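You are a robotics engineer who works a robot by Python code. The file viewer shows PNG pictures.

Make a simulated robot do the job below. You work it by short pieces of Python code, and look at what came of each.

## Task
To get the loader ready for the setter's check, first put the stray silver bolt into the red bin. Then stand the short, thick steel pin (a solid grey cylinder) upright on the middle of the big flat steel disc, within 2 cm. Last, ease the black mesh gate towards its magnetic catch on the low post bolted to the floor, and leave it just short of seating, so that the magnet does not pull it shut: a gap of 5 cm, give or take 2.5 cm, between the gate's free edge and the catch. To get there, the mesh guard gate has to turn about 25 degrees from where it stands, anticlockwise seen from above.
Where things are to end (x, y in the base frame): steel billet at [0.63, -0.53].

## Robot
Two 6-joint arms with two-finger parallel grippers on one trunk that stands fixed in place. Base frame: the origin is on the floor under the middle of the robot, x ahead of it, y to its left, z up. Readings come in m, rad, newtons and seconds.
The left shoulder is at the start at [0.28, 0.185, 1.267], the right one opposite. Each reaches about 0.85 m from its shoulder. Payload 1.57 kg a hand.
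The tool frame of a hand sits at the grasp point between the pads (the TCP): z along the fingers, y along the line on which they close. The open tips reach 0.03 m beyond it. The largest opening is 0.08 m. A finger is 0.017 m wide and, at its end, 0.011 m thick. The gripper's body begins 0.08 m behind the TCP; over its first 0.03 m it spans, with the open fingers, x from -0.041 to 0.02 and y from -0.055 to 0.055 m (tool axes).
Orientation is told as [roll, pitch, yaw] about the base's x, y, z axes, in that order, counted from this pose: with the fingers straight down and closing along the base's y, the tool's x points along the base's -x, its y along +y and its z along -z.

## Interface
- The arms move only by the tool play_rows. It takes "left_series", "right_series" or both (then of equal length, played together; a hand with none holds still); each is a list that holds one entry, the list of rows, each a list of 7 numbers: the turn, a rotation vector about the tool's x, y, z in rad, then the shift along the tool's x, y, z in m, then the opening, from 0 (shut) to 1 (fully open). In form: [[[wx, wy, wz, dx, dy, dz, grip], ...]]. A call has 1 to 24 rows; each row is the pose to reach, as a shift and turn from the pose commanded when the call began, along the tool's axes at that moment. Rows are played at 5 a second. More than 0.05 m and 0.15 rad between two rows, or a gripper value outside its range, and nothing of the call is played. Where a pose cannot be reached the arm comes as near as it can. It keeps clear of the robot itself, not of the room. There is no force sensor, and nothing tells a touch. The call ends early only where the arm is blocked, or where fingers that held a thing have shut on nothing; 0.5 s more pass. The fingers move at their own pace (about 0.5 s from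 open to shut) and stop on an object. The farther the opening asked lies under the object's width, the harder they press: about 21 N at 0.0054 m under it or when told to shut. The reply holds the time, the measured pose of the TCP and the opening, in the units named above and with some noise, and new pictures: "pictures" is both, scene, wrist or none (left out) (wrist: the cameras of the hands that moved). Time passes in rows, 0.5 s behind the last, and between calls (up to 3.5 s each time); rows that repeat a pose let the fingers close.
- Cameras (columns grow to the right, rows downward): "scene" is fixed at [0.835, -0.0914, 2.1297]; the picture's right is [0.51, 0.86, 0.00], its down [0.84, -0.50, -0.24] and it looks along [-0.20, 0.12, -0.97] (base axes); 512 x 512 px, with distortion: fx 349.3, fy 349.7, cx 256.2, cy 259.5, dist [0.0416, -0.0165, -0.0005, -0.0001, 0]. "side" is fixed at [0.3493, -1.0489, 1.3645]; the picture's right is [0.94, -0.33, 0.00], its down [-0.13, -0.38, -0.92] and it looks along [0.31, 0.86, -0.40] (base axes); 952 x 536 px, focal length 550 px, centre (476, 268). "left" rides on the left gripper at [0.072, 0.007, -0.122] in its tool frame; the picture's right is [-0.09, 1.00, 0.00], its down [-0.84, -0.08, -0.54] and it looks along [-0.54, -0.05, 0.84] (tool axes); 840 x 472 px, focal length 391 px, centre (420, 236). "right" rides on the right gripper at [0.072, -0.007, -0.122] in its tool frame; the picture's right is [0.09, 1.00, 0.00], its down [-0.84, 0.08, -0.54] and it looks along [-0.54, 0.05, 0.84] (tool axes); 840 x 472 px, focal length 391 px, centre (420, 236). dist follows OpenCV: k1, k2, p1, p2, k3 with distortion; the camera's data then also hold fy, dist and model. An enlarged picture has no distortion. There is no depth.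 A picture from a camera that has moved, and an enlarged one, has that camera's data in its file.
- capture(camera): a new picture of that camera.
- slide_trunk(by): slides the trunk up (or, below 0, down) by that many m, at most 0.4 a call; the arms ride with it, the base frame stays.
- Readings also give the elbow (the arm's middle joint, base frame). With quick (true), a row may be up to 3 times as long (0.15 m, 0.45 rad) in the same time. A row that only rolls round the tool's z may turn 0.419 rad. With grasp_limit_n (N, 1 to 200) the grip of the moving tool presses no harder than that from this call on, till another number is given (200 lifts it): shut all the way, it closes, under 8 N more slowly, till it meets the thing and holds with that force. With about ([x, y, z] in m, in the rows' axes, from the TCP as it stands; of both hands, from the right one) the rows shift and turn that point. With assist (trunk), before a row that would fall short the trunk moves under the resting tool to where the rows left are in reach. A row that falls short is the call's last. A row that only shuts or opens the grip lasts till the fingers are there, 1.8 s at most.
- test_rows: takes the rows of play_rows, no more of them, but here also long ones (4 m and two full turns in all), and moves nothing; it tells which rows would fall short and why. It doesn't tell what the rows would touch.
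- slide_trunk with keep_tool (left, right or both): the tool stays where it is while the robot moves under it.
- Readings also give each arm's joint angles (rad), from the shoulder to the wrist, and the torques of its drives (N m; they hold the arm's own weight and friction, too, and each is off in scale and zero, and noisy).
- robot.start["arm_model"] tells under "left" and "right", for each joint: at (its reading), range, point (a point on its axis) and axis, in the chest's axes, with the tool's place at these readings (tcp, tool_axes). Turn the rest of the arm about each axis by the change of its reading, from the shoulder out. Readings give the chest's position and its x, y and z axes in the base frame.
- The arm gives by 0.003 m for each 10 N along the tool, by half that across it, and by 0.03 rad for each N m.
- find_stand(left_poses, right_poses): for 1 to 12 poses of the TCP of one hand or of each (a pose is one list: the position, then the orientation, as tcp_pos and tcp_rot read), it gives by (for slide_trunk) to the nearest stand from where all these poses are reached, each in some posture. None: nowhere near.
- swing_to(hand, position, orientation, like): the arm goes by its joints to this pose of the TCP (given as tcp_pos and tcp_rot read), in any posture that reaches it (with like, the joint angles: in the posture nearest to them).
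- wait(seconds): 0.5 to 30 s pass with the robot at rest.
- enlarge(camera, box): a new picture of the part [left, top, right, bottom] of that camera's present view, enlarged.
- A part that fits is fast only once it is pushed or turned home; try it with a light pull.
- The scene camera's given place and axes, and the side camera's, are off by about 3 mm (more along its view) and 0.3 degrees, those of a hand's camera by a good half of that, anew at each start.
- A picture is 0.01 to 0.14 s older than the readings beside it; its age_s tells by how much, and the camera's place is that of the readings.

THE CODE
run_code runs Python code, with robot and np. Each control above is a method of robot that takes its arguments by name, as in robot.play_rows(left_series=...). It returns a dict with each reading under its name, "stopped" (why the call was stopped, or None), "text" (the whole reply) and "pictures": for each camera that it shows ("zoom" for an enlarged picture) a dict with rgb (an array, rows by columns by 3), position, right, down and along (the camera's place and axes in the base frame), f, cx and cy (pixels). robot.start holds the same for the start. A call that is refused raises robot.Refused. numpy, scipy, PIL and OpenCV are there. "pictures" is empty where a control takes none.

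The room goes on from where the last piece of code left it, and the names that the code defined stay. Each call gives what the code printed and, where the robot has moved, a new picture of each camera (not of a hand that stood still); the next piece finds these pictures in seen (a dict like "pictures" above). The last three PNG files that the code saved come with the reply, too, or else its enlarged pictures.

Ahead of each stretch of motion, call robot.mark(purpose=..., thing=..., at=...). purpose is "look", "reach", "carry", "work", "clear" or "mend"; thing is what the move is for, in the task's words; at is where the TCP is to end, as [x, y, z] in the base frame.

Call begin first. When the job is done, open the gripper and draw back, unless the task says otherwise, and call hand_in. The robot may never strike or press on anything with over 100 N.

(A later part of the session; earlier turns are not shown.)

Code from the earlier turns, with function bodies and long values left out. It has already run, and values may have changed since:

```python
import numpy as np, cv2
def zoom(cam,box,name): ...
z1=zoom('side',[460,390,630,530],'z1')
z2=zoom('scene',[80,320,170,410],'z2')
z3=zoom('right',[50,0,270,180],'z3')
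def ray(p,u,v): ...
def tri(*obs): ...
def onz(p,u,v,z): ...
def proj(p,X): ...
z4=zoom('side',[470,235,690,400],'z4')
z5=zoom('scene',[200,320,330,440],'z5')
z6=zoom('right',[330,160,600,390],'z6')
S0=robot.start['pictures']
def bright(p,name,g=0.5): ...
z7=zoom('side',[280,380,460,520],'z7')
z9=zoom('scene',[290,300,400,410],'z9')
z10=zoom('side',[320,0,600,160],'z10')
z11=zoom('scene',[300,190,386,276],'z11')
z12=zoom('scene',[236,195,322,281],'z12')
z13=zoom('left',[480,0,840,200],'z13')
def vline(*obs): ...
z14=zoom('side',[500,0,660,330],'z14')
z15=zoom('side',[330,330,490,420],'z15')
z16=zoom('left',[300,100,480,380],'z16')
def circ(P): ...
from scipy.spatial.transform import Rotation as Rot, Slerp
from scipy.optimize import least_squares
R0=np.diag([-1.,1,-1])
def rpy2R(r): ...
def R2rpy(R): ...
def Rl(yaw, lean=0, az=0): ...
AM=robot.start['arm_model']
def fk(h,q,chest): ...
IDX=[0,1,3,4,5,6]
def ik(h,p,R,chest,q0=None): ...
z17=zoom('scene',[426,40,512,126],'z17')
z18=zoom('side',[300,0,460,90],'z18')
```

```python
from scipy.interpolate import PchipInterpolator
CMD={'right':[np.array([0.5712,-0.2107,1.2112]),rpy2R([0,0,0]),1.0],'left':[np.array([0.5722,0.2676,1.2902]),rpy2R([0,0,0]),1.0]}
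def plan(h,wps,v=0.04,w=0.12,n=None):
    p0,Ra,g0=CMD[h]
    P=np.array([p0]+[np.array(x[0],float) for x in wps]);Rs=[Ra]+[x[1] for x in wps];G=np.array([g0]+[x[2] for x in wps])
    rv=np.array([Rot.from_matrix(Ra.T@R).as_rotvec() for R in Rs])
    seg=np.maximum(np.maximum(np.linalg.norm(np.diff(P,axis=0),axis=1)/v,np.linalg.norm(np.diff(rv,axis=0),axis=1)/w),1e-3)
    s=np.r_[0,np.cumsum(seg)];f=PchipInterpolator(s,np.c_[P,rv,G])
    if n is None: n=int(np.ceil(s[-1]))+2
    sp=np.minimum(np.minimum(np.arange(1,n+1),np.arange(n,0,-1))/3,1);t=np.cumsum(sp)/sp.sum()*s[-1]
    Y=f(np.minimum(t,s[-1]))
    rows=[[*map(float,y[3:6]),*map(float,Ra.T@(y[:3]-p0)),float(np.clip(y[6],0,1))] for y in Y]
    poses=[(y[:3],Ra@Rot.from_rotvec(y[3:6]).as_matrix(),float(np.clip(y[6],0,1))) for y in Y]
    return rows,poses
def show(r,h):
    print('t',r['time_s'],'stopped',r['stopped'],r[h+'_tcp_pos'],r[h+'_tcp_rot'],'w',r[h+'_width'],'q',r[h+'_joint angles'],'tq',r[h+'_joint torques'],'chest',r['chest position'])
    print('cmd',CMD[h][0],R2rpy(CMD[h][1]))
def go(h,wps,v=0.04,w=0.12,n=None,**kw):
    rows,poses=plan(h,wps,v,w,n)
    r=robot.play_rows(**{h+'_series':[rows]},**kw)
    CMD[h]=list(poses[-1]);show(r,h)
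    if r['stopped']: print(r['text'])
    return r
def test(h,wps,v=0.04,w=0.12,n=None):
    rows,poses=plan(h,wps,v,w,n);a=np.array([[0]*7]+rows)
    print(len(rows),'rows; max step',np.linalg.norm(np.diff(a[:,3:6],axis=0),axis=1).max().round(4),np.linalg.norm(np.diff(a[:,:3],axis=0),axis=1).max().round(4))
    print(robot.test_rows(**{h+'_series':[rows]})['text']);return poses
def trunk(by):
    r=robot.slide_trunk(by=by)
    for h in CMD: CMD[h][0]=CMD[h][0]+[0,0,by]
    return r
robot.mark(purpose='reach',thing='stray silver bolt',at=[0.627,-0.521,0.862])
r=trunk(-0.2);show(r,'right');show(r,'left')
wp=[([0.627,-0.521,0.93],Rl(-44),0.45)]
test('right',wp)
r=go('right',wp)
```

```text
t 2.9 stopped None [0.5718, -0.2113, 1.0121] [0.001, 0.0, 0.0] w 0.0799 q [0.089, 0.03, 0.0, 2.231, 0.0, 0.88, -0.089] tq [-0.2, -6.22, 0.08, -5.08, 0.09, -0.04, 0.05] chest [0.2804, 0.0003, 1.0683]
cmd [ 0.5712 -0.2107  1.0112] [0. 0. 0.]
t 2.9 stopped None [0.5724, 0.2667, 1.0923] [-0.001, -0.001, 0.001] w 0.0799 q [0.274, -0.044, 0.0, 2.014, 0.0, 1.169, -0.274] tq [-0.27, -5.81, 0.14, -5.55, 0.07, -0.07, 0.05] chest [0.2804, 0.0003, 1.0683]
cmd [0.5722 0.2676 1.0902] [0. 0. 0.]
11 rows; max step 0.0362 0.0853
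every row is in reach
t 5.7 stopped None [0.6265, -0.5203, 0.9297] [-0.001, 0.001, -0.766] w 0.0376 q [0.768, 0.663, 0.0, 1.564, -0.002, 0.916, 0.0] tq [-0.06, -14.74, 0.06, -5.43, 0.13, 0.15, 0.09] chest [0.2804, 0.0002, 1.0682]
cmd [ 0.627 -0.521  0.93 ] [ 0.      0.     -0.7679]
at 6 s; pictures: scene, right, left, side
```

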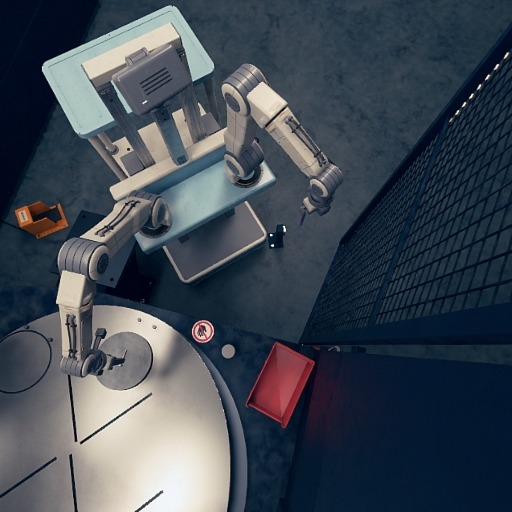

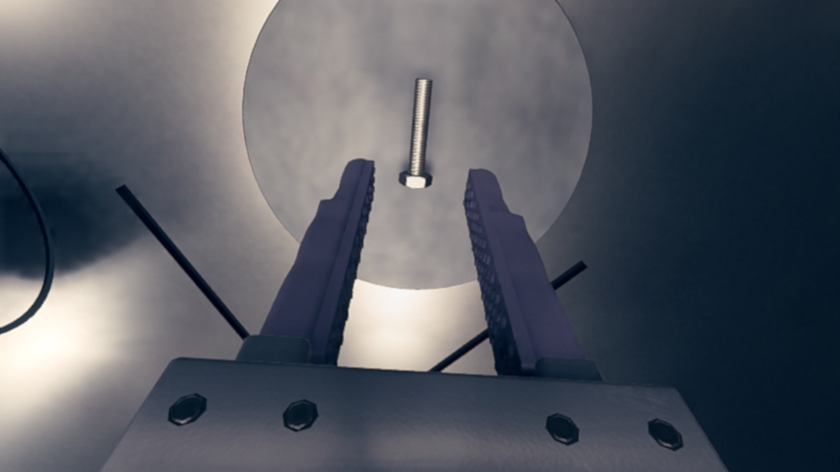

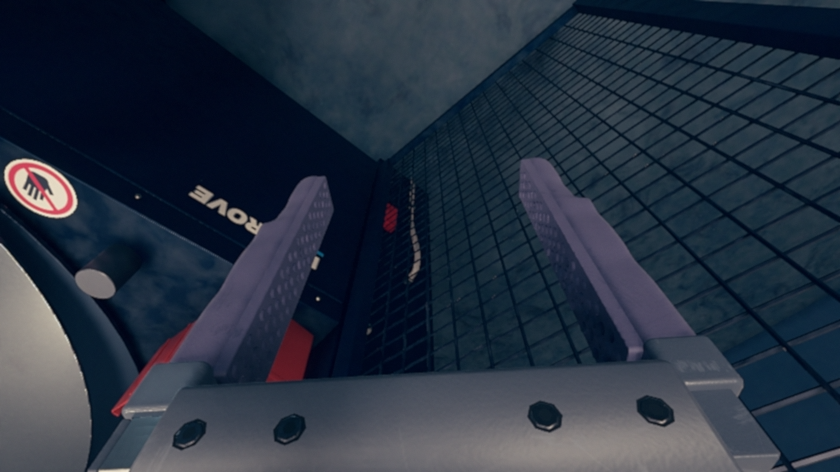

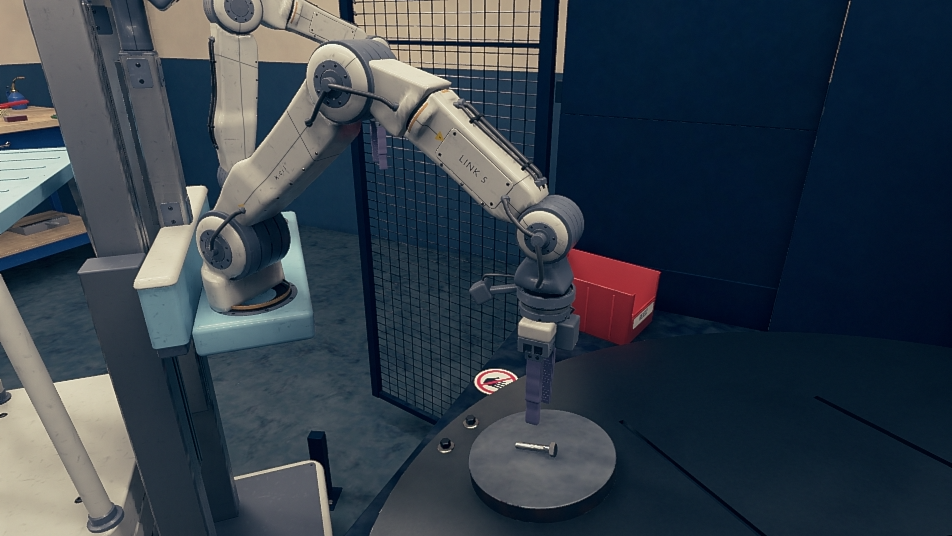

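```python
S1=dict(seen)
y1=zoom('right',[330,60,510,200],'y1')
y2=zoom('side',[460,380,630,530],'y2')
from scipy.ndimage import map_coordinates, gaussian_filter
def edge_fit(p,c,r,z,angs,half=6):
    g=gaussian_filter(p['rgb'].astype(float).mean(2),0.8);out=[]
    for a in np.radians(angs):
        e=np.array([np.cos(a),np.sin(a)]);u=proj(p,[*(c+r*e),z]);n=proj(p,[*(c+1.01*r*e),z])-u;n/=np.linalg.norm(n)
        t=np.arange(-half,half,0.25);q=u+t[:,None]*n
        if q.min()<1 or q[:,0].max()>g.shape[1]-2 or q[:,1].max()>g.shape[0]-2: continue
        d=np.abs(np.gradient(map_coordinates(g,[q[:,1],q[:,0]],order=1)));out.append(q[d.argmax()])
    return np.array(out)
E1=np.array([(243,105),(277,3),(260,188),(299,244),(360,280),(410,289),(465,283),(540,238),(575,182),(592,108),(560,3)])
for z in (0.824,0.827,0.83,0.833):
    print(z,circ([onz(S1['right'],u,v,z) for u,v in E1]))
print('tip',tri((S1['right'],424,80),(z3,452,163)),tri((S1['right'],424,80),(z1,366,211)))
print('head',tri((S1['right'],415,180),(z3,379,249)),tri((S1['right'],415,180),(z1,508,228)))
print('slot end',tri((S1['right'],584,264),(S0['right'],215,192.5)),tri((S1['right'],584,264),(z1,767,118)))
```

```text
y1 (472, 840, 3) {'position': array([ 0.5703, -0.4739,  1.0537]), 'right': array([ 0.6253,  0.7804, -0.0015]), 'down': array([ 0.6572, -0.5254,  0.5404]), 'along': array([ 0.421 , -0.339 , -0.8414]), 'f': 1318.4, 'cx': 420.0, 'cy': 593.4, 'age_s': 0.02}
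y2 (536, 952, 3) {'position': array([ 0.3493, -1.0489,  1.3645]), 'right': array([ 0.9426, -0.334 ,  0.    ]), 'down': array([-0.133 , -0.3753, -0.9173]), 'along': array([ 0.3063,  0.8646, -0.3982]), 'f': 1965.8, 'cx': 229.4, 'cy': -400.2, 'age_s': 0.114}
0.824 (array([ 0.6381, -0.5313]), np.float64(0.106), np.float64(0.0017))
0.827 (array([ 0.6372, -0.5305]), np.float64(0.1046), np.float64(0.0017))
0.83 (array([ 0.6363, -0.5298]), np.float64(0.1032), np.float64(0.0017))
0.833 (array([ 0.6354, -0.529 ]), np.float64(0.1018), np.float64(0.0016))
tip (array([ 0.6028, -0.4988,  0.8377]), [0.0013, 0.0013]) (array([ 0.6041, -0.499 ,  0.8342]), [0.0005, 0.0005])
head (array([ 0.64  , -0.5344,  0.85  ]), [0.0009, 0.0009]) (array([ 0.6419, -0.5357,  0.846 ]), [0.0004, 0.0004])
slot end (array([ 0.7764, -0.4877,  0.8265]), [0.0003, 0.0003]) (array([ 0.7815, -0.4883,  0.8204]), [0.0006, 0.0006])
at 6 s; pictures: y1.png, y2.png
```

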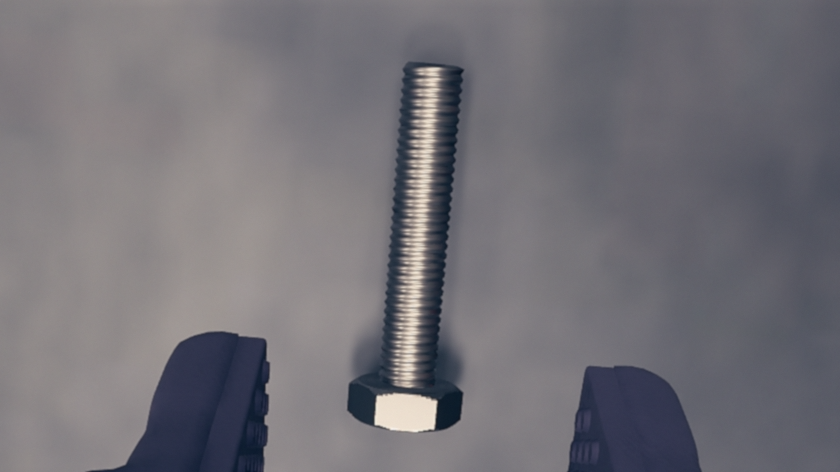

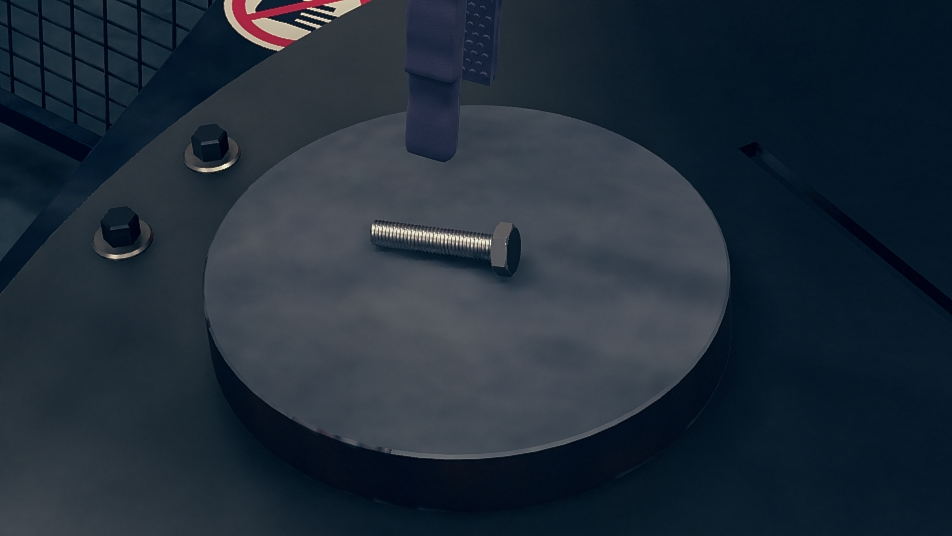

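```python
EDG=[('side',z1,[(184,270),(470,74),(748,255),(450,453),(300,112),(650,116),(660,399),(290,418)]),
('scene',z2,[(79,255),(262,68),(405,215),(225,399)]),
('right',z3,[(165,130),(222,3),(470,426),(641,262),(596,379)]),
('right',S1['right'],E1)]
def cfit(EDG,x0):
    def f(x):
        c=x[:3];n=np.array([x[3],x[4],1]);n/=np.linalg.norm(n);out=[]
        for _,p,uv in EDG:
            for u,v in uv:
                o,d=ray(p,u,v);X=o+d*((c-o)@n)/(d@n);out.append(np.linalg.norm(X-c)-x[5])
        return np.array(out)
    s=least_squares(f,x0,loss='soft_l1',f_scale=0.002);return s.x,s.fun.std()
x,e=cfit(EDG,[0.63,-0.526,0.83,0,0,0.1]);print(x,e)
def circ_pts(x,angs,k=1):
    n=np.array([x[3],x[4],1]);n/=np.linalg.norm(n);a=np.cross([0,1,0],n);a/=np.linalg.norm(a);b=np.cross(n,a)
    return [x[:3]+k*x[5]*(np.cos(t)*a+np.sin(t)*b) for t in np.radians(angs)]
# bundle: camera mount corrections + points + circle
def corr(p,c):
    q=dict(p);M=np.array([p['right'],p['down'],p['along']]).T;M2=M@Rot.from_rotvec(c[:3]).as_matrix()
    q['right'],q['down'],q['along']=M2.T;q['position']=np.array(p['position'])+M@c[3:];return q
CN=['side','scene','right','left']
PTS=[[('side',z1,366,211),('scene',z2,260,172),('right',z3,452,163),('right',y1,434,68)],
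[('side',z1,508,228),('scene',z2,226,256),('right',z3,379,249),('right',y1,405,402)],
[('side',z1,190,103),('scene',z2,418,39),('right',z3,726,108)],
[('side',z1,767,118),('scene',z2,408,417),('right',S0['right'],215,192.5),('right',S1['right'],584,264)],
[('side',z4,351,312),('scene',z5,111,145),('right',z6,326,106),('left',z16,57,187),('left',S1['left'],95.5,283)],
[('side',z4,333,101),('scene',z5,301,110),('right',z6,547,242)],
[('side',z4,436,43),('scene',z5,450,187),('right',z6,602,365),('left',z16,311,347)],
[('side',z4,204,476),('scene',z5,9,66),('right',S0['right'],391,122),('left',S0['left'],135,138),('left',S1['left'],41,188)],
[('scene',z11,233,318),('left',z13,163,4),('side',z15,288,405)],
[('side',z7,272,210),('scene',z12,264,196)],[('side',z7,324,466),('scene',z12,216,300)],[('side',z7,371,412),('scene',z12,283,311)]]
Rg=rpy2R([-0.001,0.001,-0.766]);Pg=np.array([0.6267,-0.5206,0.93])
KN=[('side',y2,431,157,Pg+Rg@[0,-0.0188-0.008,0.03])]
def bundle(PTS,EDG,KN):
    X0=np.array([tri(*[o[1:] for o in P])[0] for P in PTS])
    sig=np.array([[.0035]*3+[.003,.003,.005]]*2+[[.002]*3+[.0017,.0017,.003]]*2)
    def f(w):
        C=dict(zip(CN,w[:24].reshape(4,6)));xx=w[24:30];X=w[30:].reshape(-1,3);out=list(w[:24]/sig.ravel())
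        def res(cn,p,u,v,Xi,s):
            o,d=ray(corr(p,C[cn]),u,v);e=Xi-o;L=np.linalg.norm(e);return (e-d*(d@e))/(s+(0.0005 if cn in('side','scene') else 0.0012)*L)
        for P,Xi in zip(PTS,X):
            for cn,p,u,v in P: out+=list(res(cn,p,u,v,Xi,0.0005))
        for cn,p,u,v,Xi in KN: out+=list(res(cn,p,u,v,Xi,0.0015))
        c=xx[:3];n=np.array([xx[3],xx[4],1]);n/=np.linalg.norm(n)
        for cn,p,uv in EDG:
            q=corr(p,C[cn])
            for u,v in uv:
                o,d=ray(q,u,v);Y=o+d*((c-o)@n)/(d@n);out.append((np.linalg.norm(Y-c)-xx[5])/0.001)
        return np.array(out)
    s=least_squares(f,np.r_[np.zeros(24),x,X0.ravel()],loss='soft_l1',x_scale=0.003)
    return dict(zip(CN,s.x[:24].reshape(4,6))),s.x[24:30],s.x[30:].reshape(-1,3),s.fun
CC,DISC,XP,res=bundle(PTS,EDG,KN)
print(CC,DISC,np.degrees(np.arctan(np.hypot(*DISC[3:5]))),XP,res.std(),np.abs(res).max(),sep='\n')
```

```text
[ 0.63   -0.524   0.834  -0.0884  0.0889  0.0997] 0.0020357761269909048
{'side': array([-0.002 ,  0.0018, -0.0023,  0.0002,  0.0003, -0.0001]), 'scene': array([ 0.0019, -0.0028, -0.0005, -0.0012, -0.002 , -0.0012]), 'right': array([-0.0033, -0.0009,  0.0006, -0.0011,  0.0004,  0.0021]), 'left': array([ 0.0008, -0.0007, -0.0034, -0.0009, -0.0002, -0.0034])}
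[ 0.6309 -0.5258  0.8328 -0.0946  0.0936  0.0997]
7.579354089151574
[[ 0.6052 -0.5014  0.8336]
 [ 0.6428 -0.5376  0.8451]
 [ 0.5764 -0.3864  0.8024]
 [ 0.7822 -0.491   0.8201]
 [ 0.7942 -0.1922  0.8093]
 [ 0.8564 -0.0265  0.8744]
 [ 0.9788  0.0505  0.8737]
 [ 0.6773 -0.2449  0.7507]
 [ 0.5707  0.633   0.1186]
 [ 0.3403  0.3545  0.2378]
 [ 0.3535  0.3033  0.0138]
 [ 0.3973  0.3605  0.0024]]
0.45328046822799184
1.6850262165485768
at 6 s; pictures: none, as the robot has not moved
```

```python
ND=np.array([DISC[3],DISC[4],1]);ND/=np.linalg.norm(ND)
Rb=Rl(-44,7.6,-45);print(Rb[:,2],ND)
tip=np.array([0.6265,-0.5218,0.8345]);pg=tip-0.03*Rb[:,2]
robot.mark(purpose='reach',thing='stray silver bolt',at=pg.tolist())
r=go('right',[(pg,Rb,0.45)],v=0.018)
r=go('right',[(pg,Rb,0.0)],n=1)
y3=zoom('side',[460,380,630,530],'y3')
```

```text
[ 0.0935 -0.0935 -0.9912] [-0.0937  0.0928  0.9913]
t 7.6 stopped None [0.6228, -0.5185, 0.8638] [-0.004, -0.134, -0.768] w 0.0376 q [0.77, 0.71, 0.0, 1.763, -0.007, 0.536, 0.002] tq [-0.09, -14.48, 0.05, -4.33, 0.17, -0.13, 0.0] chest [0.2804, 0.0003, 1.0683]
cmd [ 0.6237 -0.519   0.8642] [-0.0023 -0.1326 -0.7678]
t 8.1 stopped None [0.6229, -0.5186, 0.8637] [-0.004, -0.134, -0.768] w 0.0086 q [0.771, 0.71, 0.0, 1.763, -0.005, 0.536, 0.002] tq [-0.32, -14.86, 0.08, -4.33, 0.01, -0.16, 0.1] chest [0.2804, 0.0003, 1.0683]
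cmd [ 0.6237 -0.519   0.8642] [-0.0023 -0.1326 -0.7678]
y3 (536, 952, 3) {'position': array([ 0.3493, -1.0489,  1.3645]), 'right': array([ 0.9426, -0.334 ,  0.    ]), 'down': array([-0.133 , -0.3753, -0.9173]), 'along': array([ 0.3063,  0.8646, -0.3982]), 'f': 1965.8, 'cx': 229.4, 'cy': -400.2, 'age_s': 0.107}
at 8 s; pictures: scene, right, side, y3.png
```

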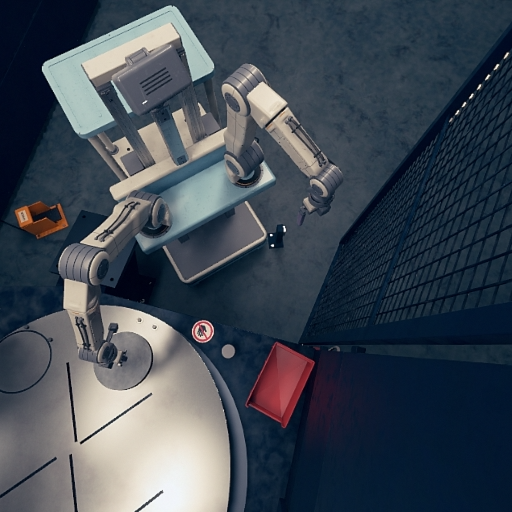

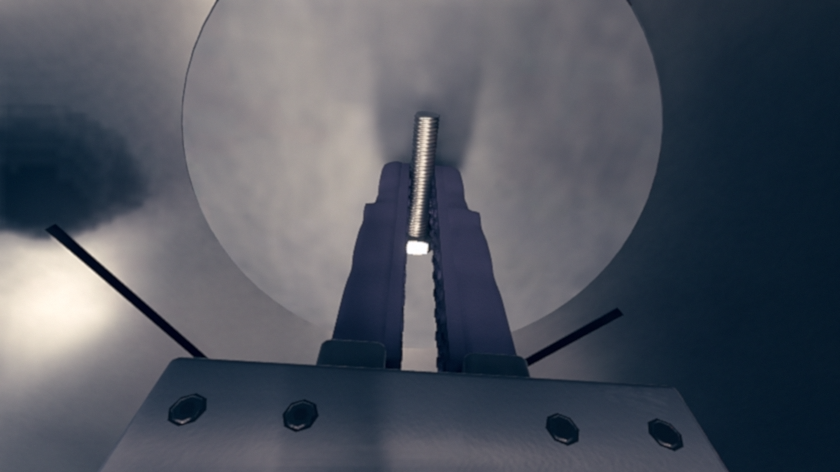

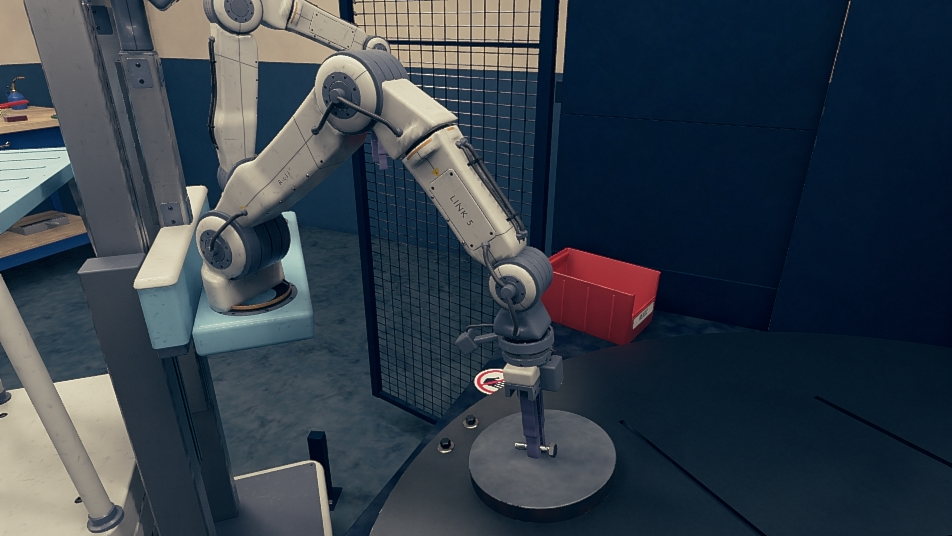

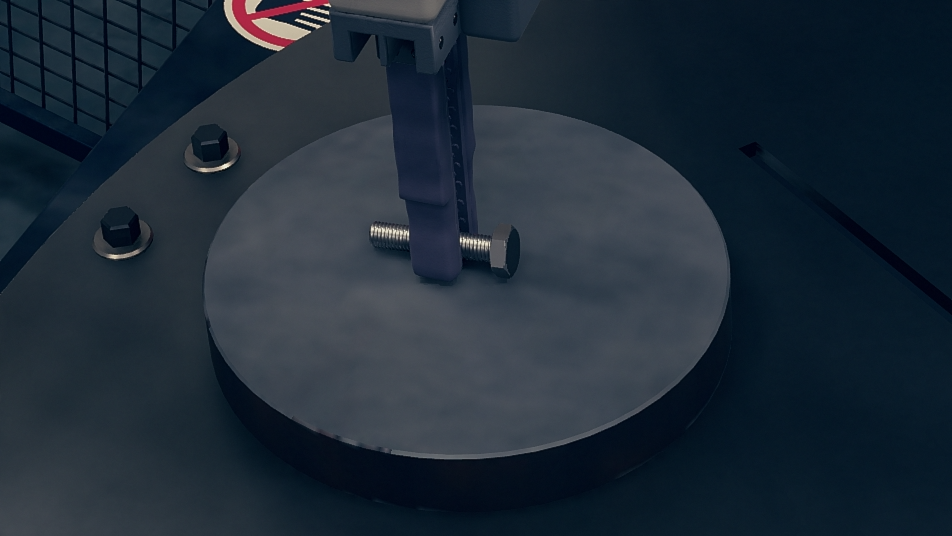

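```python
def box_pts(x,y,z,s=0.005):
    g=[np.linspace(a,b,max(2,int(abs(b-a)/s)+1)) for a,b in(x,y,z)];return np.array(np.meshgrid(*g)).reshape(3,-1).T
def hand_pts(wd,sgn=-1):
    L=[box_pts((-.0085,.0085),(s*wd/2,s*(wd/2+.011)),(0,.03)) for s in(1,-1)]+[box_pts((-.0095,.0095),(s*wd/2,s*(wd/2+.015)),(-.08,0)) for s in(1,-1)]
    L.append(box_pts((-.02,.02),(-.055,.055),(-.12,-.075)));L.append(box_pts((-.041,-.02),(-.04,.04),(-.12,-.08)))
    c=box_pts((-.04,.04),(-.04,.04),(-.26,-.12),.01);L.append(c[np.hypot(c[:,0],c[:,1])<.043])
    c=box_pts((-.02,.02),(-.02,.02),(-.02,.02));L.append(c[np.linalg.norm(c,axis=1)<.0215]+[.079,sgn*.007,-.133])
    return np.vstack(L)
c1=np.array([0.8564,-0.0265]);eb=np.array([np.cos(np.radians(32.3)),np.sin(np.radians(32.3))]);el=np.array([eb[1],-eb[0]])
def bin_clear(p,R,wd):
    W=p+hand_pts(wd)@R.T;a=(W[:,:2]-c1)@eb-0.0725;b=(W[:,:2]-c1)@el-0.116
    q=np.c_[np.abs(a)-.071,np.abs(b)-.114];d=np.abs(np.linalg.norm(np.maximum(q,0),axis=1)+np.minimum(q.max(1),0))
    return np.hypot(d,np.maximum(W[:,2]-0.874,0)).min().round(4)
ch=np.array([0.2803,0.0003,1.0683])
for yaw,lean,az in[(10,19,10),(20,19,15),(30,19,20),(0,19,10),(-10,19,10)]:
  for a,b,z in[(0.075,0.095,0.772),(0.08,0.095,0.778),(0.075,0.095,0.782)]:
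    R=Rl(yaw,lean,az);tip=np.r_[c1+a*eb+b*el,z];p=tip-.03*R[:,2]
    print(yaw,lean,az,tip,bin_clear(p,R,0.03),ik('right',p,R,ch))
```

```text
10 19 10 [ 0.9706 -0.0667  0.772 ] 0.0005 (array([-0.1686,  1.4424,  0.    ,  0.4635,  0.0026,  0.9044, -0.0073]), 0.0)
10 19 10 [ 0.9748 -0.0641  0.778 ] 0.0072 (array([-0.1717,  1.5201,  0.    ,  0.2765,  0.0013,  1.0137, -0.0034]), 0.0)
10 19 10 [ 0.9706 -0.0667  0.782 ] 0.0036 (array([-0.1686,  1.4163,  0.    ,  0.4848,  0.0026,  0.9092, -0.0073]), 0.0)
20 19 15 [ 0.9706 -0.0667  0.772 ] 0.0075 (array([-0.1569,  1.4477,  0.    ,  0.4522,  0.0433,  0.9126, -0.213 ]), 0.0)
20 19 15 [ 0.9748 -0.0641  0.778 ] 0.0142 (array([-0.16  ,  1.5425,  0.    ,  0.2289,  0.0385,  1.0402, -0.203 ]), 0.0001)
20 19 15 [ 0.9706 -0.0667  0.782 ] 0.0107 (array([-0.1569,  1.4211,  0.    ,  0.4745,  0.0432,  0.9168, -0.2128]), 0.0)
30 19 20 [ 0.9706 -0.0667  0.772 ] 0.0156 (array([-0.1453,  1.4638,  0.    ,  0.4174,  0.082 ,  0.937 , -0.4161]), 0.0)
30 19 20 [ 0.9748 -0.0641  0.778 ] 0.0224 (array([-0.1486,  1.5427,  0.    ,  0.229 ,  0.0752,  1.0427, -0.4021]), 0.0009)
30 19 20 [ 0.9706 -0.0667  0.782 ] 0.0189 (array([-0.1453,  1.4356,  0.    ,  0.4433,  0.0819,  0.9393, -0.4159]), 0.0)
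0 19 10 [ 0.9706 -0.0667  0.772 ] 0.0003 (array([-0.1686,  1.4424,  0.    ,  0.4636,  0.0026,  0.9043,  0.1673]), 0.0)
0 19 10 [ 0.9748 -0.0641  0.778 ] 0.0005 (array([-0.1717,  1.5199,  0.    ,  0.2768,  0.0013,  1.0135,  0.1711]), 0.0)
0 19 10 [ 0.9706 -0.0667  0.782 ] 0.0003 (array([-0.1686,  1.4162,  0.    ,  0.4849,  0.0026,  0.9091,  0.1673]), 0.0)
-10 19 10 [ 0.9706 -0.0667  0.772 ] 0.0003 (array([-0.1686,  1.4423,  0.    ,  0.4636,  0.0026,  0.9043,  0.3418]), 0.0)
-10 19 10 [ 0.9748 -0.0641  0.778 ] 0.0002 (array([-0.1716,  1.5197,  0.    ,  0.2772,  0.0013,  1.0133,  0.3457]), 0.0)
-10 19 10 [ 0.9706 -0.0667  0.782 ] 0.0011 (array([-0.1686,  1.4162,  0.    ,  0.485 ,  0.0026,  0.9091,  0.3418]), 0.0)
at 8 s; pictures: none, as the robot has not moved
```

```python
Rbin=Rl(30,20,17);tipb=np.r_[c1+0.078*eb+0.092*el,0.770];pb=tipb-.03*Rbin[:,2]
wp=[(pg+[0.0,0.008,0.05],Rl(-42,8,-42),0),([0.78,-0.30,0.98],Rl(-5,14,-8),0),([0.925,-0.085,0.955],Rl(28,20,15),0),([0.945,-0.068,0.88],Rbin,0),(pb,Rbin,0)]
P=test('right',wp)
for p,R,g in P: print(p,bin_clear(p,R,0.01),ik('right',p,R,ch))
print(bin_clear(pb,Rbin,0.04),bin_clear(pb,Rbin,0.08))
```

```text
21 rows; max step 0.0485 0.113
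every row is in reach
[ 0.6237 -0.5178  0.8793] 0.4171 (array([ 0.7697,  0.6771,  0.    ,  1.7646, -0.0012,  0.5661, -0.0072]), 0.0)
[ 0.6237 -0.5135  0.9068] 0.4207 (array([ 0.7646,  0.6137,  0.    ,  1.7687,  0.004 ,  0.6218, -0.0245]), 0.0)
[ 0.6268 -0.5017  0.9263] 0.4172 (array([ 0.7447,  0.5598,  0.    ,  1.7887,  0.0135,  0.6478, -0.0562]), 0.0)
[ 0.6406 -0.48    0.9415] 0.4004 (array([ 0.6929,  0.5174,  0.    ,  1.804 ,  0.022 ,  0.6634, -0.0825]), 0.0)
[ 0.6626 -0.4504  0.9544] 0.3749 (array([ 0.6157,  0.4873,  0.    ,  1.8064,  0.0281,  0.6767, -0.1023]), 0.0)
[ 0.69   -0.4157  0.9649] 0.3352 (array([ 0.5228,  0.4736,  0.    ,  1.7903,  0.0317,  0.69  , -0.1177]), 0.0)
[ 0.7199 -0.3783  0.9727] 0.2921 (array([ 0.4248,  0.4781,  0.    ,  1.7541,  0.0333,  0.7041, -0.1321]), 0.0)
[ 0.7494 -0.341   0.9778] 0.2502 (array([ 0.3317,  0.4985,  0.    ,  1.7023,  0.034 ,  0.718 , -0.1489]), 0.0)
[ 0.7755 -0.3063  0.9799] 0.2126 (array([ 0.251 ,  0.5284,  0.    ,  1.6452,  0.0351,  0.7285, -0.1691]), 0.0)
[ 0.7986 -0.2728  0.9797] 0.1785 (array([ 0.179 ,  0.5631,  0.    ,  1.5886,  0.0369,  0.7331, -0.1926]), 0.0)
[ 0.823  -0.2353  0.9783] 0.1426 (array([ 0.1037,  0.6084,  0.    ,  1.5168,  0.0388,  0.7391, -0.2222]), 0.0)
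[ 0.8477 -0.1963  0.9759] 0.1085 (array([ 0.0315,  0.6659,  0.    ,  1.4256,  0.0411,  0.7516, -0.2571]), 0.0)
[ 0.8717 -0.1587  0.9722] 0.0813 (array([-0.0323,  0.7347,  0.    ,  1.3149,  0.0441,  0.7742, -0.2952]), 0.0)
[ 0.8937 -0.1254  0.9674] 0.064 (array([-0.0838,  0.8118,  0.    ,  1.1886,  0.0478,  0.8079, -0.332 ]), 0.0)
[ 0.9125 -0.0993  0.9612] 0.056 (array([-0.1207,  0.8924,  0.    ,  1.0551,  0.0515,  0.851 , -0.3617]), 0.0)
[ 0.927  -0.0831  0.9531] 0.0562 (array([-0.1412,  0.9694,  0.    ,  0.9308,  0.0546,  0.8958, -0.3782]), 0.0)
[ 0.9374 -0.0727  0.9185] 0.0456 (array([-0.1533,  1.0638,  0.    ,  0.8589,  0.0602,  0.874 , -0.3926]), 0.0)
[ 0.9461 -0.0677  0.8751] 0.0397 (array([-0.1582,  1.1715,  0.    ,  0.7862,  0.0637,  0.8392, -0.3998]), 0.0)
[ 0.9544 -0.0662  0.837 ] 0.0298 (array([-0.1586,  1.2856,  0.    ,  0.6771,  0.0638,  0.8341, -0.3997]), 0.0)
[ 0.9594 -0.0657  0.8112] 0.0188 (array([-0.1581,  1.3762,  0.    ,  0.5728,  0.0632,  0.8479, -0.3991]), 0.0)
[ 0.9617 -0.0656  0.7982] 0.0164 (array([-0.1576,  1.4304,  0.    ,  0.5016,  0.0625,  0.8649, -0.3982]), 0.0)
0.0164 0.0164
at 8 s; pictures: scene, side
```

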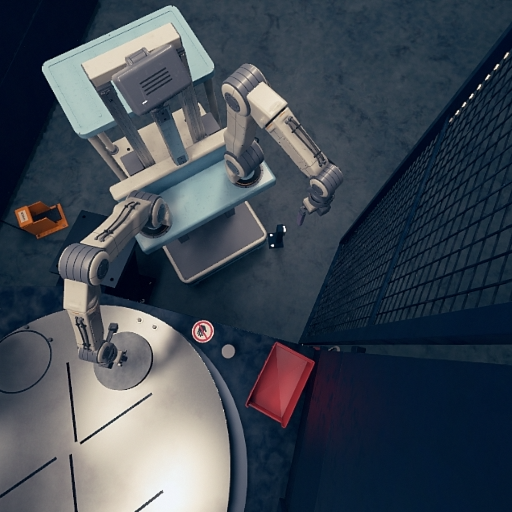

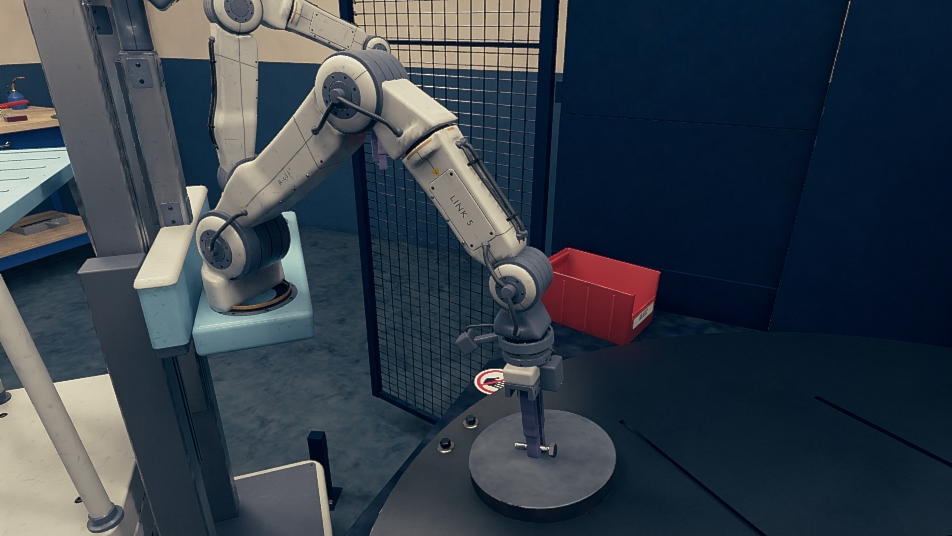

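```python
S2=dict(seen)
robot.mark(purpose='carry',thing='stray silver bolt',at=pb.tolist())
r=go('right',wp,n=23)
y4=zoom('side',[470,200,690,380],'y4')
```

```text
t 13.3 stopped None [0.9607, -0.0661, 0.7974] [-0.086, -0.34, 0.535] w 0.0086 q [-0.159, 1.415, 0.0, 0.536, 0.056, 0.843, -0.391] tq [-0.05, -20.48, 0.07, -6.61, 0.11, -0.36, 0.03] chest [0.2804, 0.0003, 1.0683]
cmd [ 0.9617 -0.0656  0.7982] [-0.0817 -0.3398  0.5376]
y4 (536, 952, 3) {'position': array([ 0.3493, -1.0489,  1.3645]), 'right': array([ 0.9426, -0.334 ,  0.    ]), 'down': array([-0.133 , -0.3753, -0.9173]), 'along': array([ 0.3063,  0.8646, -0.3982]), 'f': 1638.2, 'cx': 166.3, 'cy': 202.5, 'age_s': 0.077}
at 13 s; pictures: scene, right, side, y4.png
```

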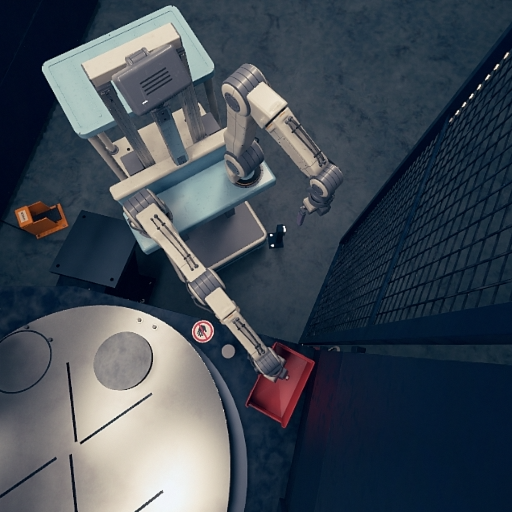

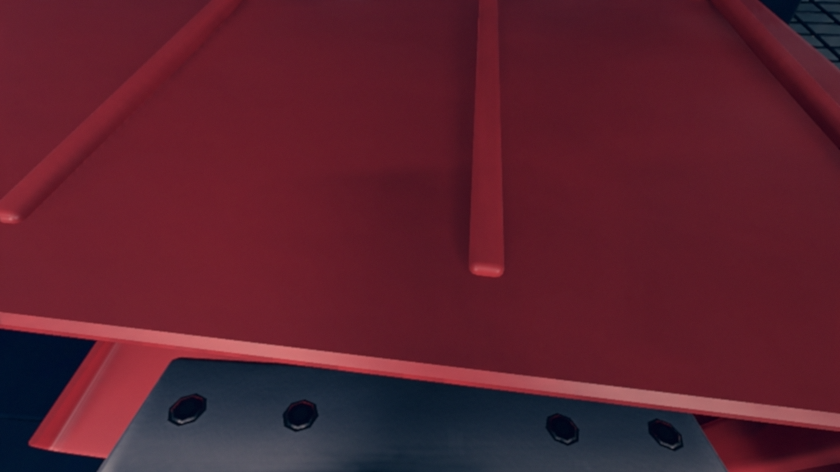

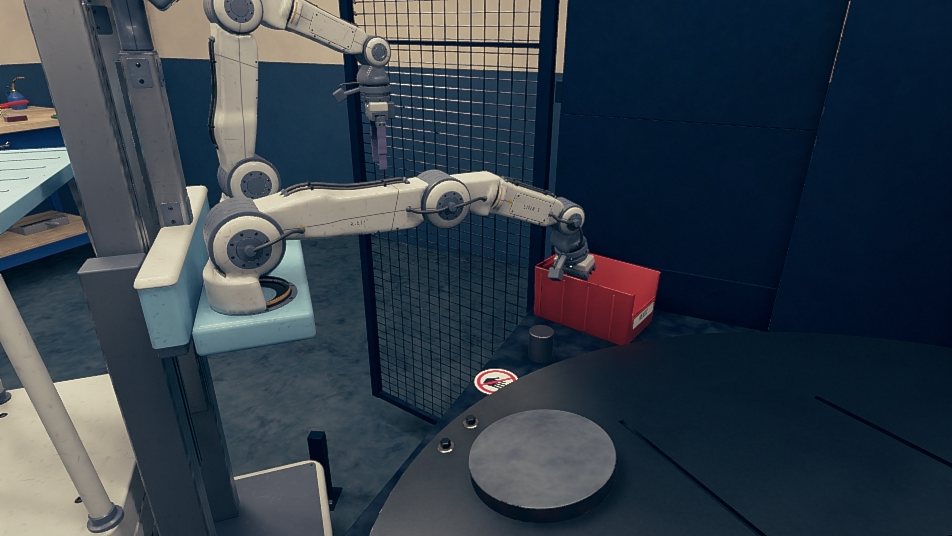

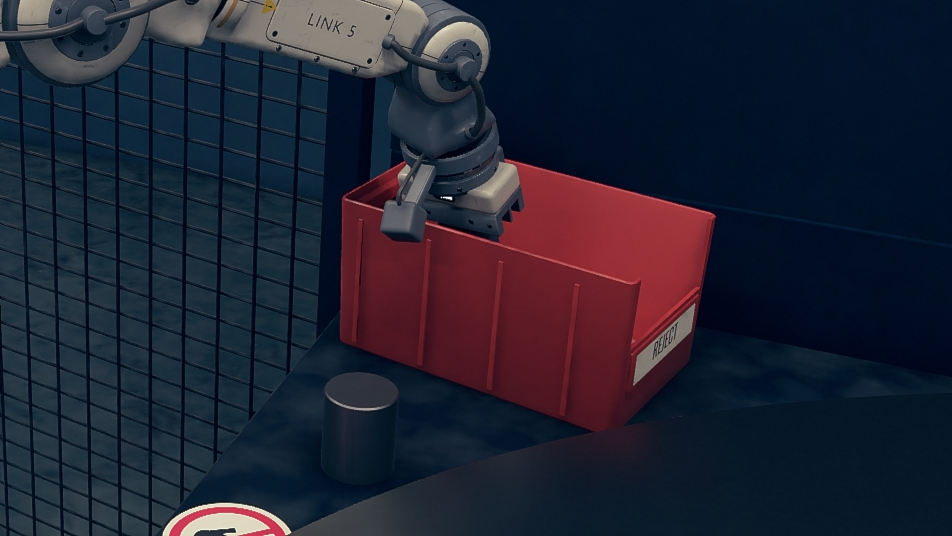

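```python
PIN=np.array([0.7942,-0.1922,0.8095])
robot.mark(purpose='clear',thing='stray silver bolt',at=pb.tolist())
r=go('right',[(pb,Rbin,0.45)],n=1)
robot.mark(purpose='reach',thing='short, thick steel pin',at=[0.794,-0.192,0.792])
wp=[([0.943,-0.069,0.88],Rbin,0.5),([0.915,-0.088,0.942],Rl(26,18,15),0.7),([0.85,-0.15,0.942],Rl(12,8,10),1),([0.795,-0.192,0.885],Rl(0),1)]
rows,P=plan('right',wp)
cl=[bin_clear(p,R,0.08*g) for p,R,g in P];print(cl)
assert min(cl)>0.014
r=go('right',wp)
y5=zoom('scene',[230,330,330,430],'y5')
```

```text
t 13.8 stopped None [0.9608, -0.0661, 0.7972] [-0.086, -0.34, 0.535] w 0.0357 q [-0.159, 1.417, 0.0, 0.534, 0.056, 0.845, -0.391] tq [-0.28, -20.19, 0.07, -6.3, 0.11, -0.29, 0.05] chest [0.2804, 0.0003, 1.0683]
cmd [ 0.9617 -0.0656  0.7982] [-0.0817 -0.3398  0.5376]
[np.float64(0.0192), np.float64(0.0296), np.float64(0.0375), np.float64(0.0382), np.float64(0.0406), np.float64(0.0356), np.float64(0.0456), np.float64(0.0651), np.float64(0.0827), np.float64(0.0988), np.float64(0.105)]
t 16.6 stopped None [0.7943, -0.1927, 0.8842] [0.005, -0.001, 0.002] w 0.0776 q [0.017, 0.827, 0.0, 1.422, 0.007, 0.894, -0.023] tq [-0.05, -16.21, 0.12, -5.17, 0.07, 0.07, 0.08] chest [0.2804, 0.0003, 1.0683]
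cmd [ 0.795 -0.192  0.885] [0. 0. 0.]
y5 (512, 512, 3) {'position': array([ 0.835 , -0.0914,  2.1297]), 'right': array([0.5101, 0.8601, 0.    ]), 'down': array([ 0.8355, -0.4954, -0.2376]), 'along': array([-0.2044,  0.1212, -0.9714]), 'f': 1794.0, 'cx': 134.1, 'cy': -358.2, 'age_s': 0.094}
at 17 s; pictures: scene, right, side, y5.png
```

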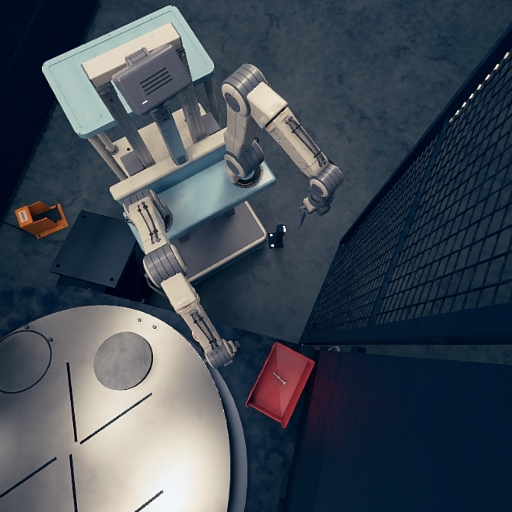

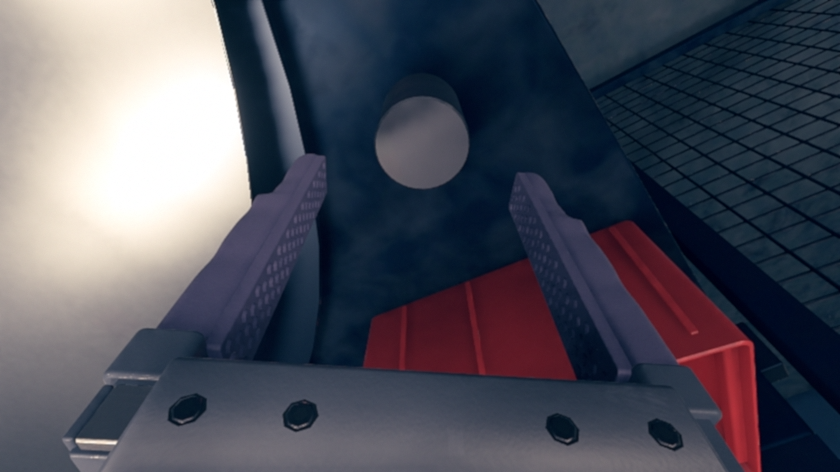

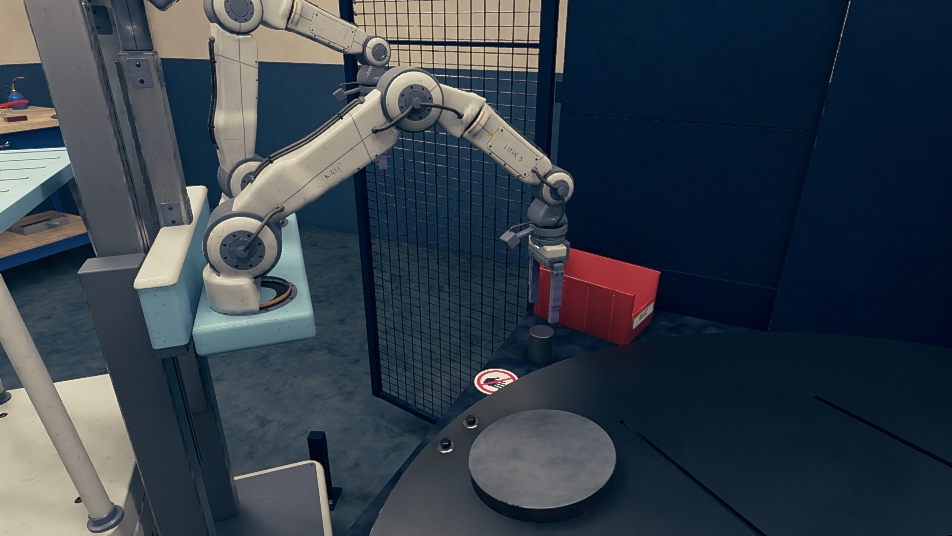

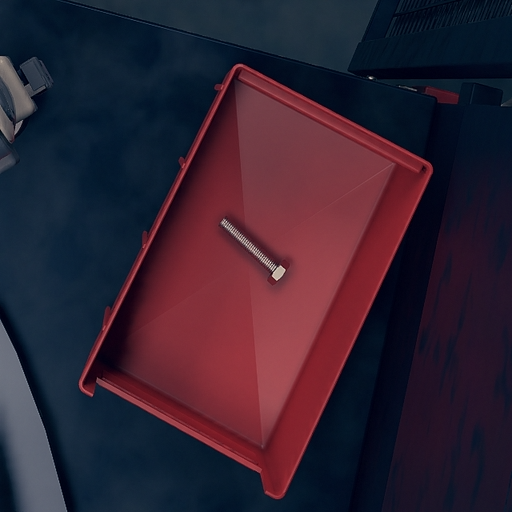

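```python
S3=dict(seen)
q=corr(S3['right'],CC['right'])
for pp in (q,S3['right']):
  for z in(0.807,0.81,0.813): print(z,circ([onz(pp,u,v,z) for u,v in [(375,143),(469.5,143),(423,96),(422,189)]]))
sd=corr(z4,CC['side'])
for z in(0.748,0.75,0.753): print(z,onz(sd,347,415,z),np.linalg.norm(onz(sd,347,415,z)[:2]-PIN[:2]),onz(q,425,73,z))
print('table edge',onz(q,243,130,0.8),'ring',onz(q,300,130,0.765))
```

```text
0.807 (array([ 0.796 , -0.1928]), np.float64(0.0251), np.float64(0.0002))
0.81 (array([ 0.7949, -0.1929]), np.float64(0.0247), np.float64(0.0002))
0.813 (array([ 0.7938, -0.193 ]), np.float64(0.0243), np.float64(0.0002))
0.807 (array([ 0.7942, -0.1916]), np.float64(0.0252), np.float64(0.0002))
0.81 (array([ 0.7932, -0.1918]), np.float64(0.0248), np.float64(0.0002))
0.813 (array([ 0.7921, -0.1919]), np.float64(0.0245), np.float64(0.0002))
0.748 [ 0.7862 -0.2101  0.748 ] 0.01959233556645095 [ 0.7708 -0.193   0.748 ]
0.75 [ 0.7848 -0.2128  0.75  ] 0.022657365338318032 [ 0.7704 -0.1931  0.75  ]
0.753 [ 0.7827 -0.2169  0.753 ] 0.027256945492674305 [ 0.7699 -0.1932  0.753 ]
table edge [ 0.7988 -0.2883  0.8   ] ring [ 0.8081 -0.2678  0.765 ]
at 17 s; pictures: none, as the robot has not moved
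```

```python
pp=np.array([0.7952,-0.192,0.794])
robot.mark(purpose='reach',thing='short, thick steel pin',at=pp.tolist())
r=go('right',[(pp,Rl(0),1)],v=0.025)
r=go('right',[(pp,Rl(0),0)],n=1)
```

```text
t 18.3 stopped None [0.7955, -0.1929, 0.7939] [0.005, -0.001, 0.002] w 0.0776 q [0.016, 1.004, 0.0, 1.414, 0.007, 0.724, -0.024] tq [-0.19, -17.22, 0.16, -4.37, 0.08, -0.03, 0.04] chest [0.2804, 0.0003, 1.0682]
cmd [ 0.7952 -0.192   0.794 ] [0. 0. 0.]
t 19.4 stopped None [0.7951, -0.1928, 0.7936] [0.001, 0.002, 0.003] w 0.0497 q [0.014, 1.005, 0.0, 1.414, 0.003, 0.724, -0.019] tq [-0.13, -17.21, 0.13, -4.46, -0.03, -0.13, 0.09] chest [0.2804, 0.0003, 1.0683]
cmd [ 0.7952 -0.192   0.794 ] [0. 0. 0.]
at 19 s; pictures: scene, right, side
```

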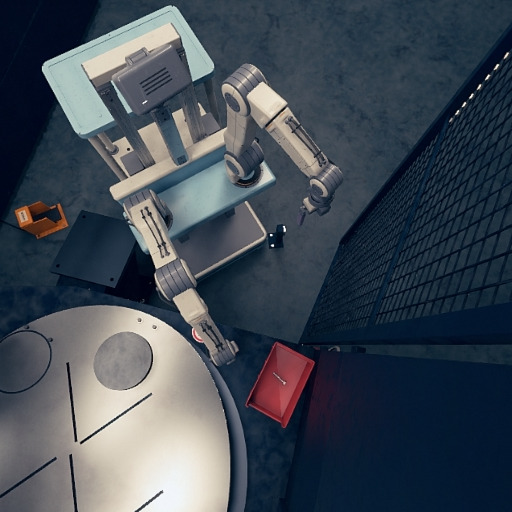

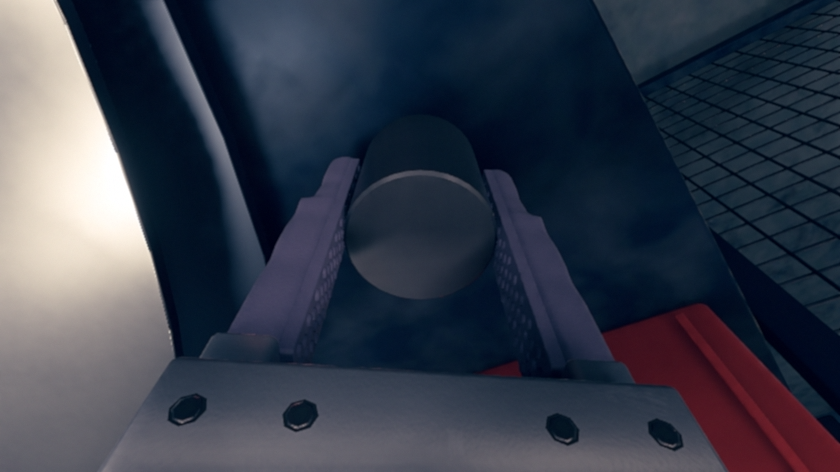

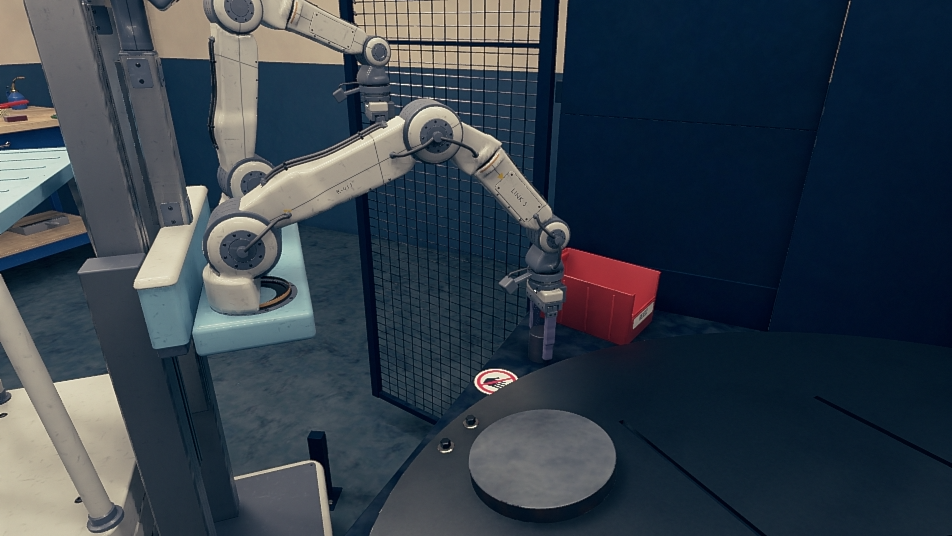

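```python
S4=dict(seen)
base=np.array([0.632,-0.5275,0.8331]);pl=base+0.0435*ND
robot.mark(purpose='carry',thing='short, thick steel pin',at=pl.tolist())
wp=[(pp+[0,-0.002,0.065],Rl(0),0),([0.775,-0.25,0.915],Rl(-7,1.5,-45),0),([0.66,-0.465,0.925],Rl(-39,7,-45),0),(pl+0.014*ND,Rb,0)]
r=go('right',wp,v=0.032)
y6=zoom('side',[460,370,630,530],'y6');bright(y6,'y6',0.7)
```

```text
t 23.3 stopped None [0.6271, -0.5231, 0.8892] [-0.005, -0.131, -0.768] w 0.0496 q [0.77, 0.667, 0.0, 1.733, -0.009, 0.611, 0.005] tq [0.17, -18.75, 0.08, -7.09, 0.02, -0.46, 0.04] chest [0.2806, 0.0001, 1.0682]
cmd [ 0.6266 -0.5222  0.8901] [-0.0023 -0.1326 -0.7678]
y6 (536, 952, 3) {'position': array([ 0.3493, -1.0489,  1.3645]), 'right': array([ 0.9426, -0.334 ,  0.    ]), 'down': array([-0.133 , -0.3753, -0.9173]), 'along': array([ 0.3063,  0.8646, -0.3982]), 'f': 1842.9, 'cx': 244.8, 'cy': -341.7, 'age_s': 0.099}
at 23 s; pictures: scene, right, side, y6.png
```

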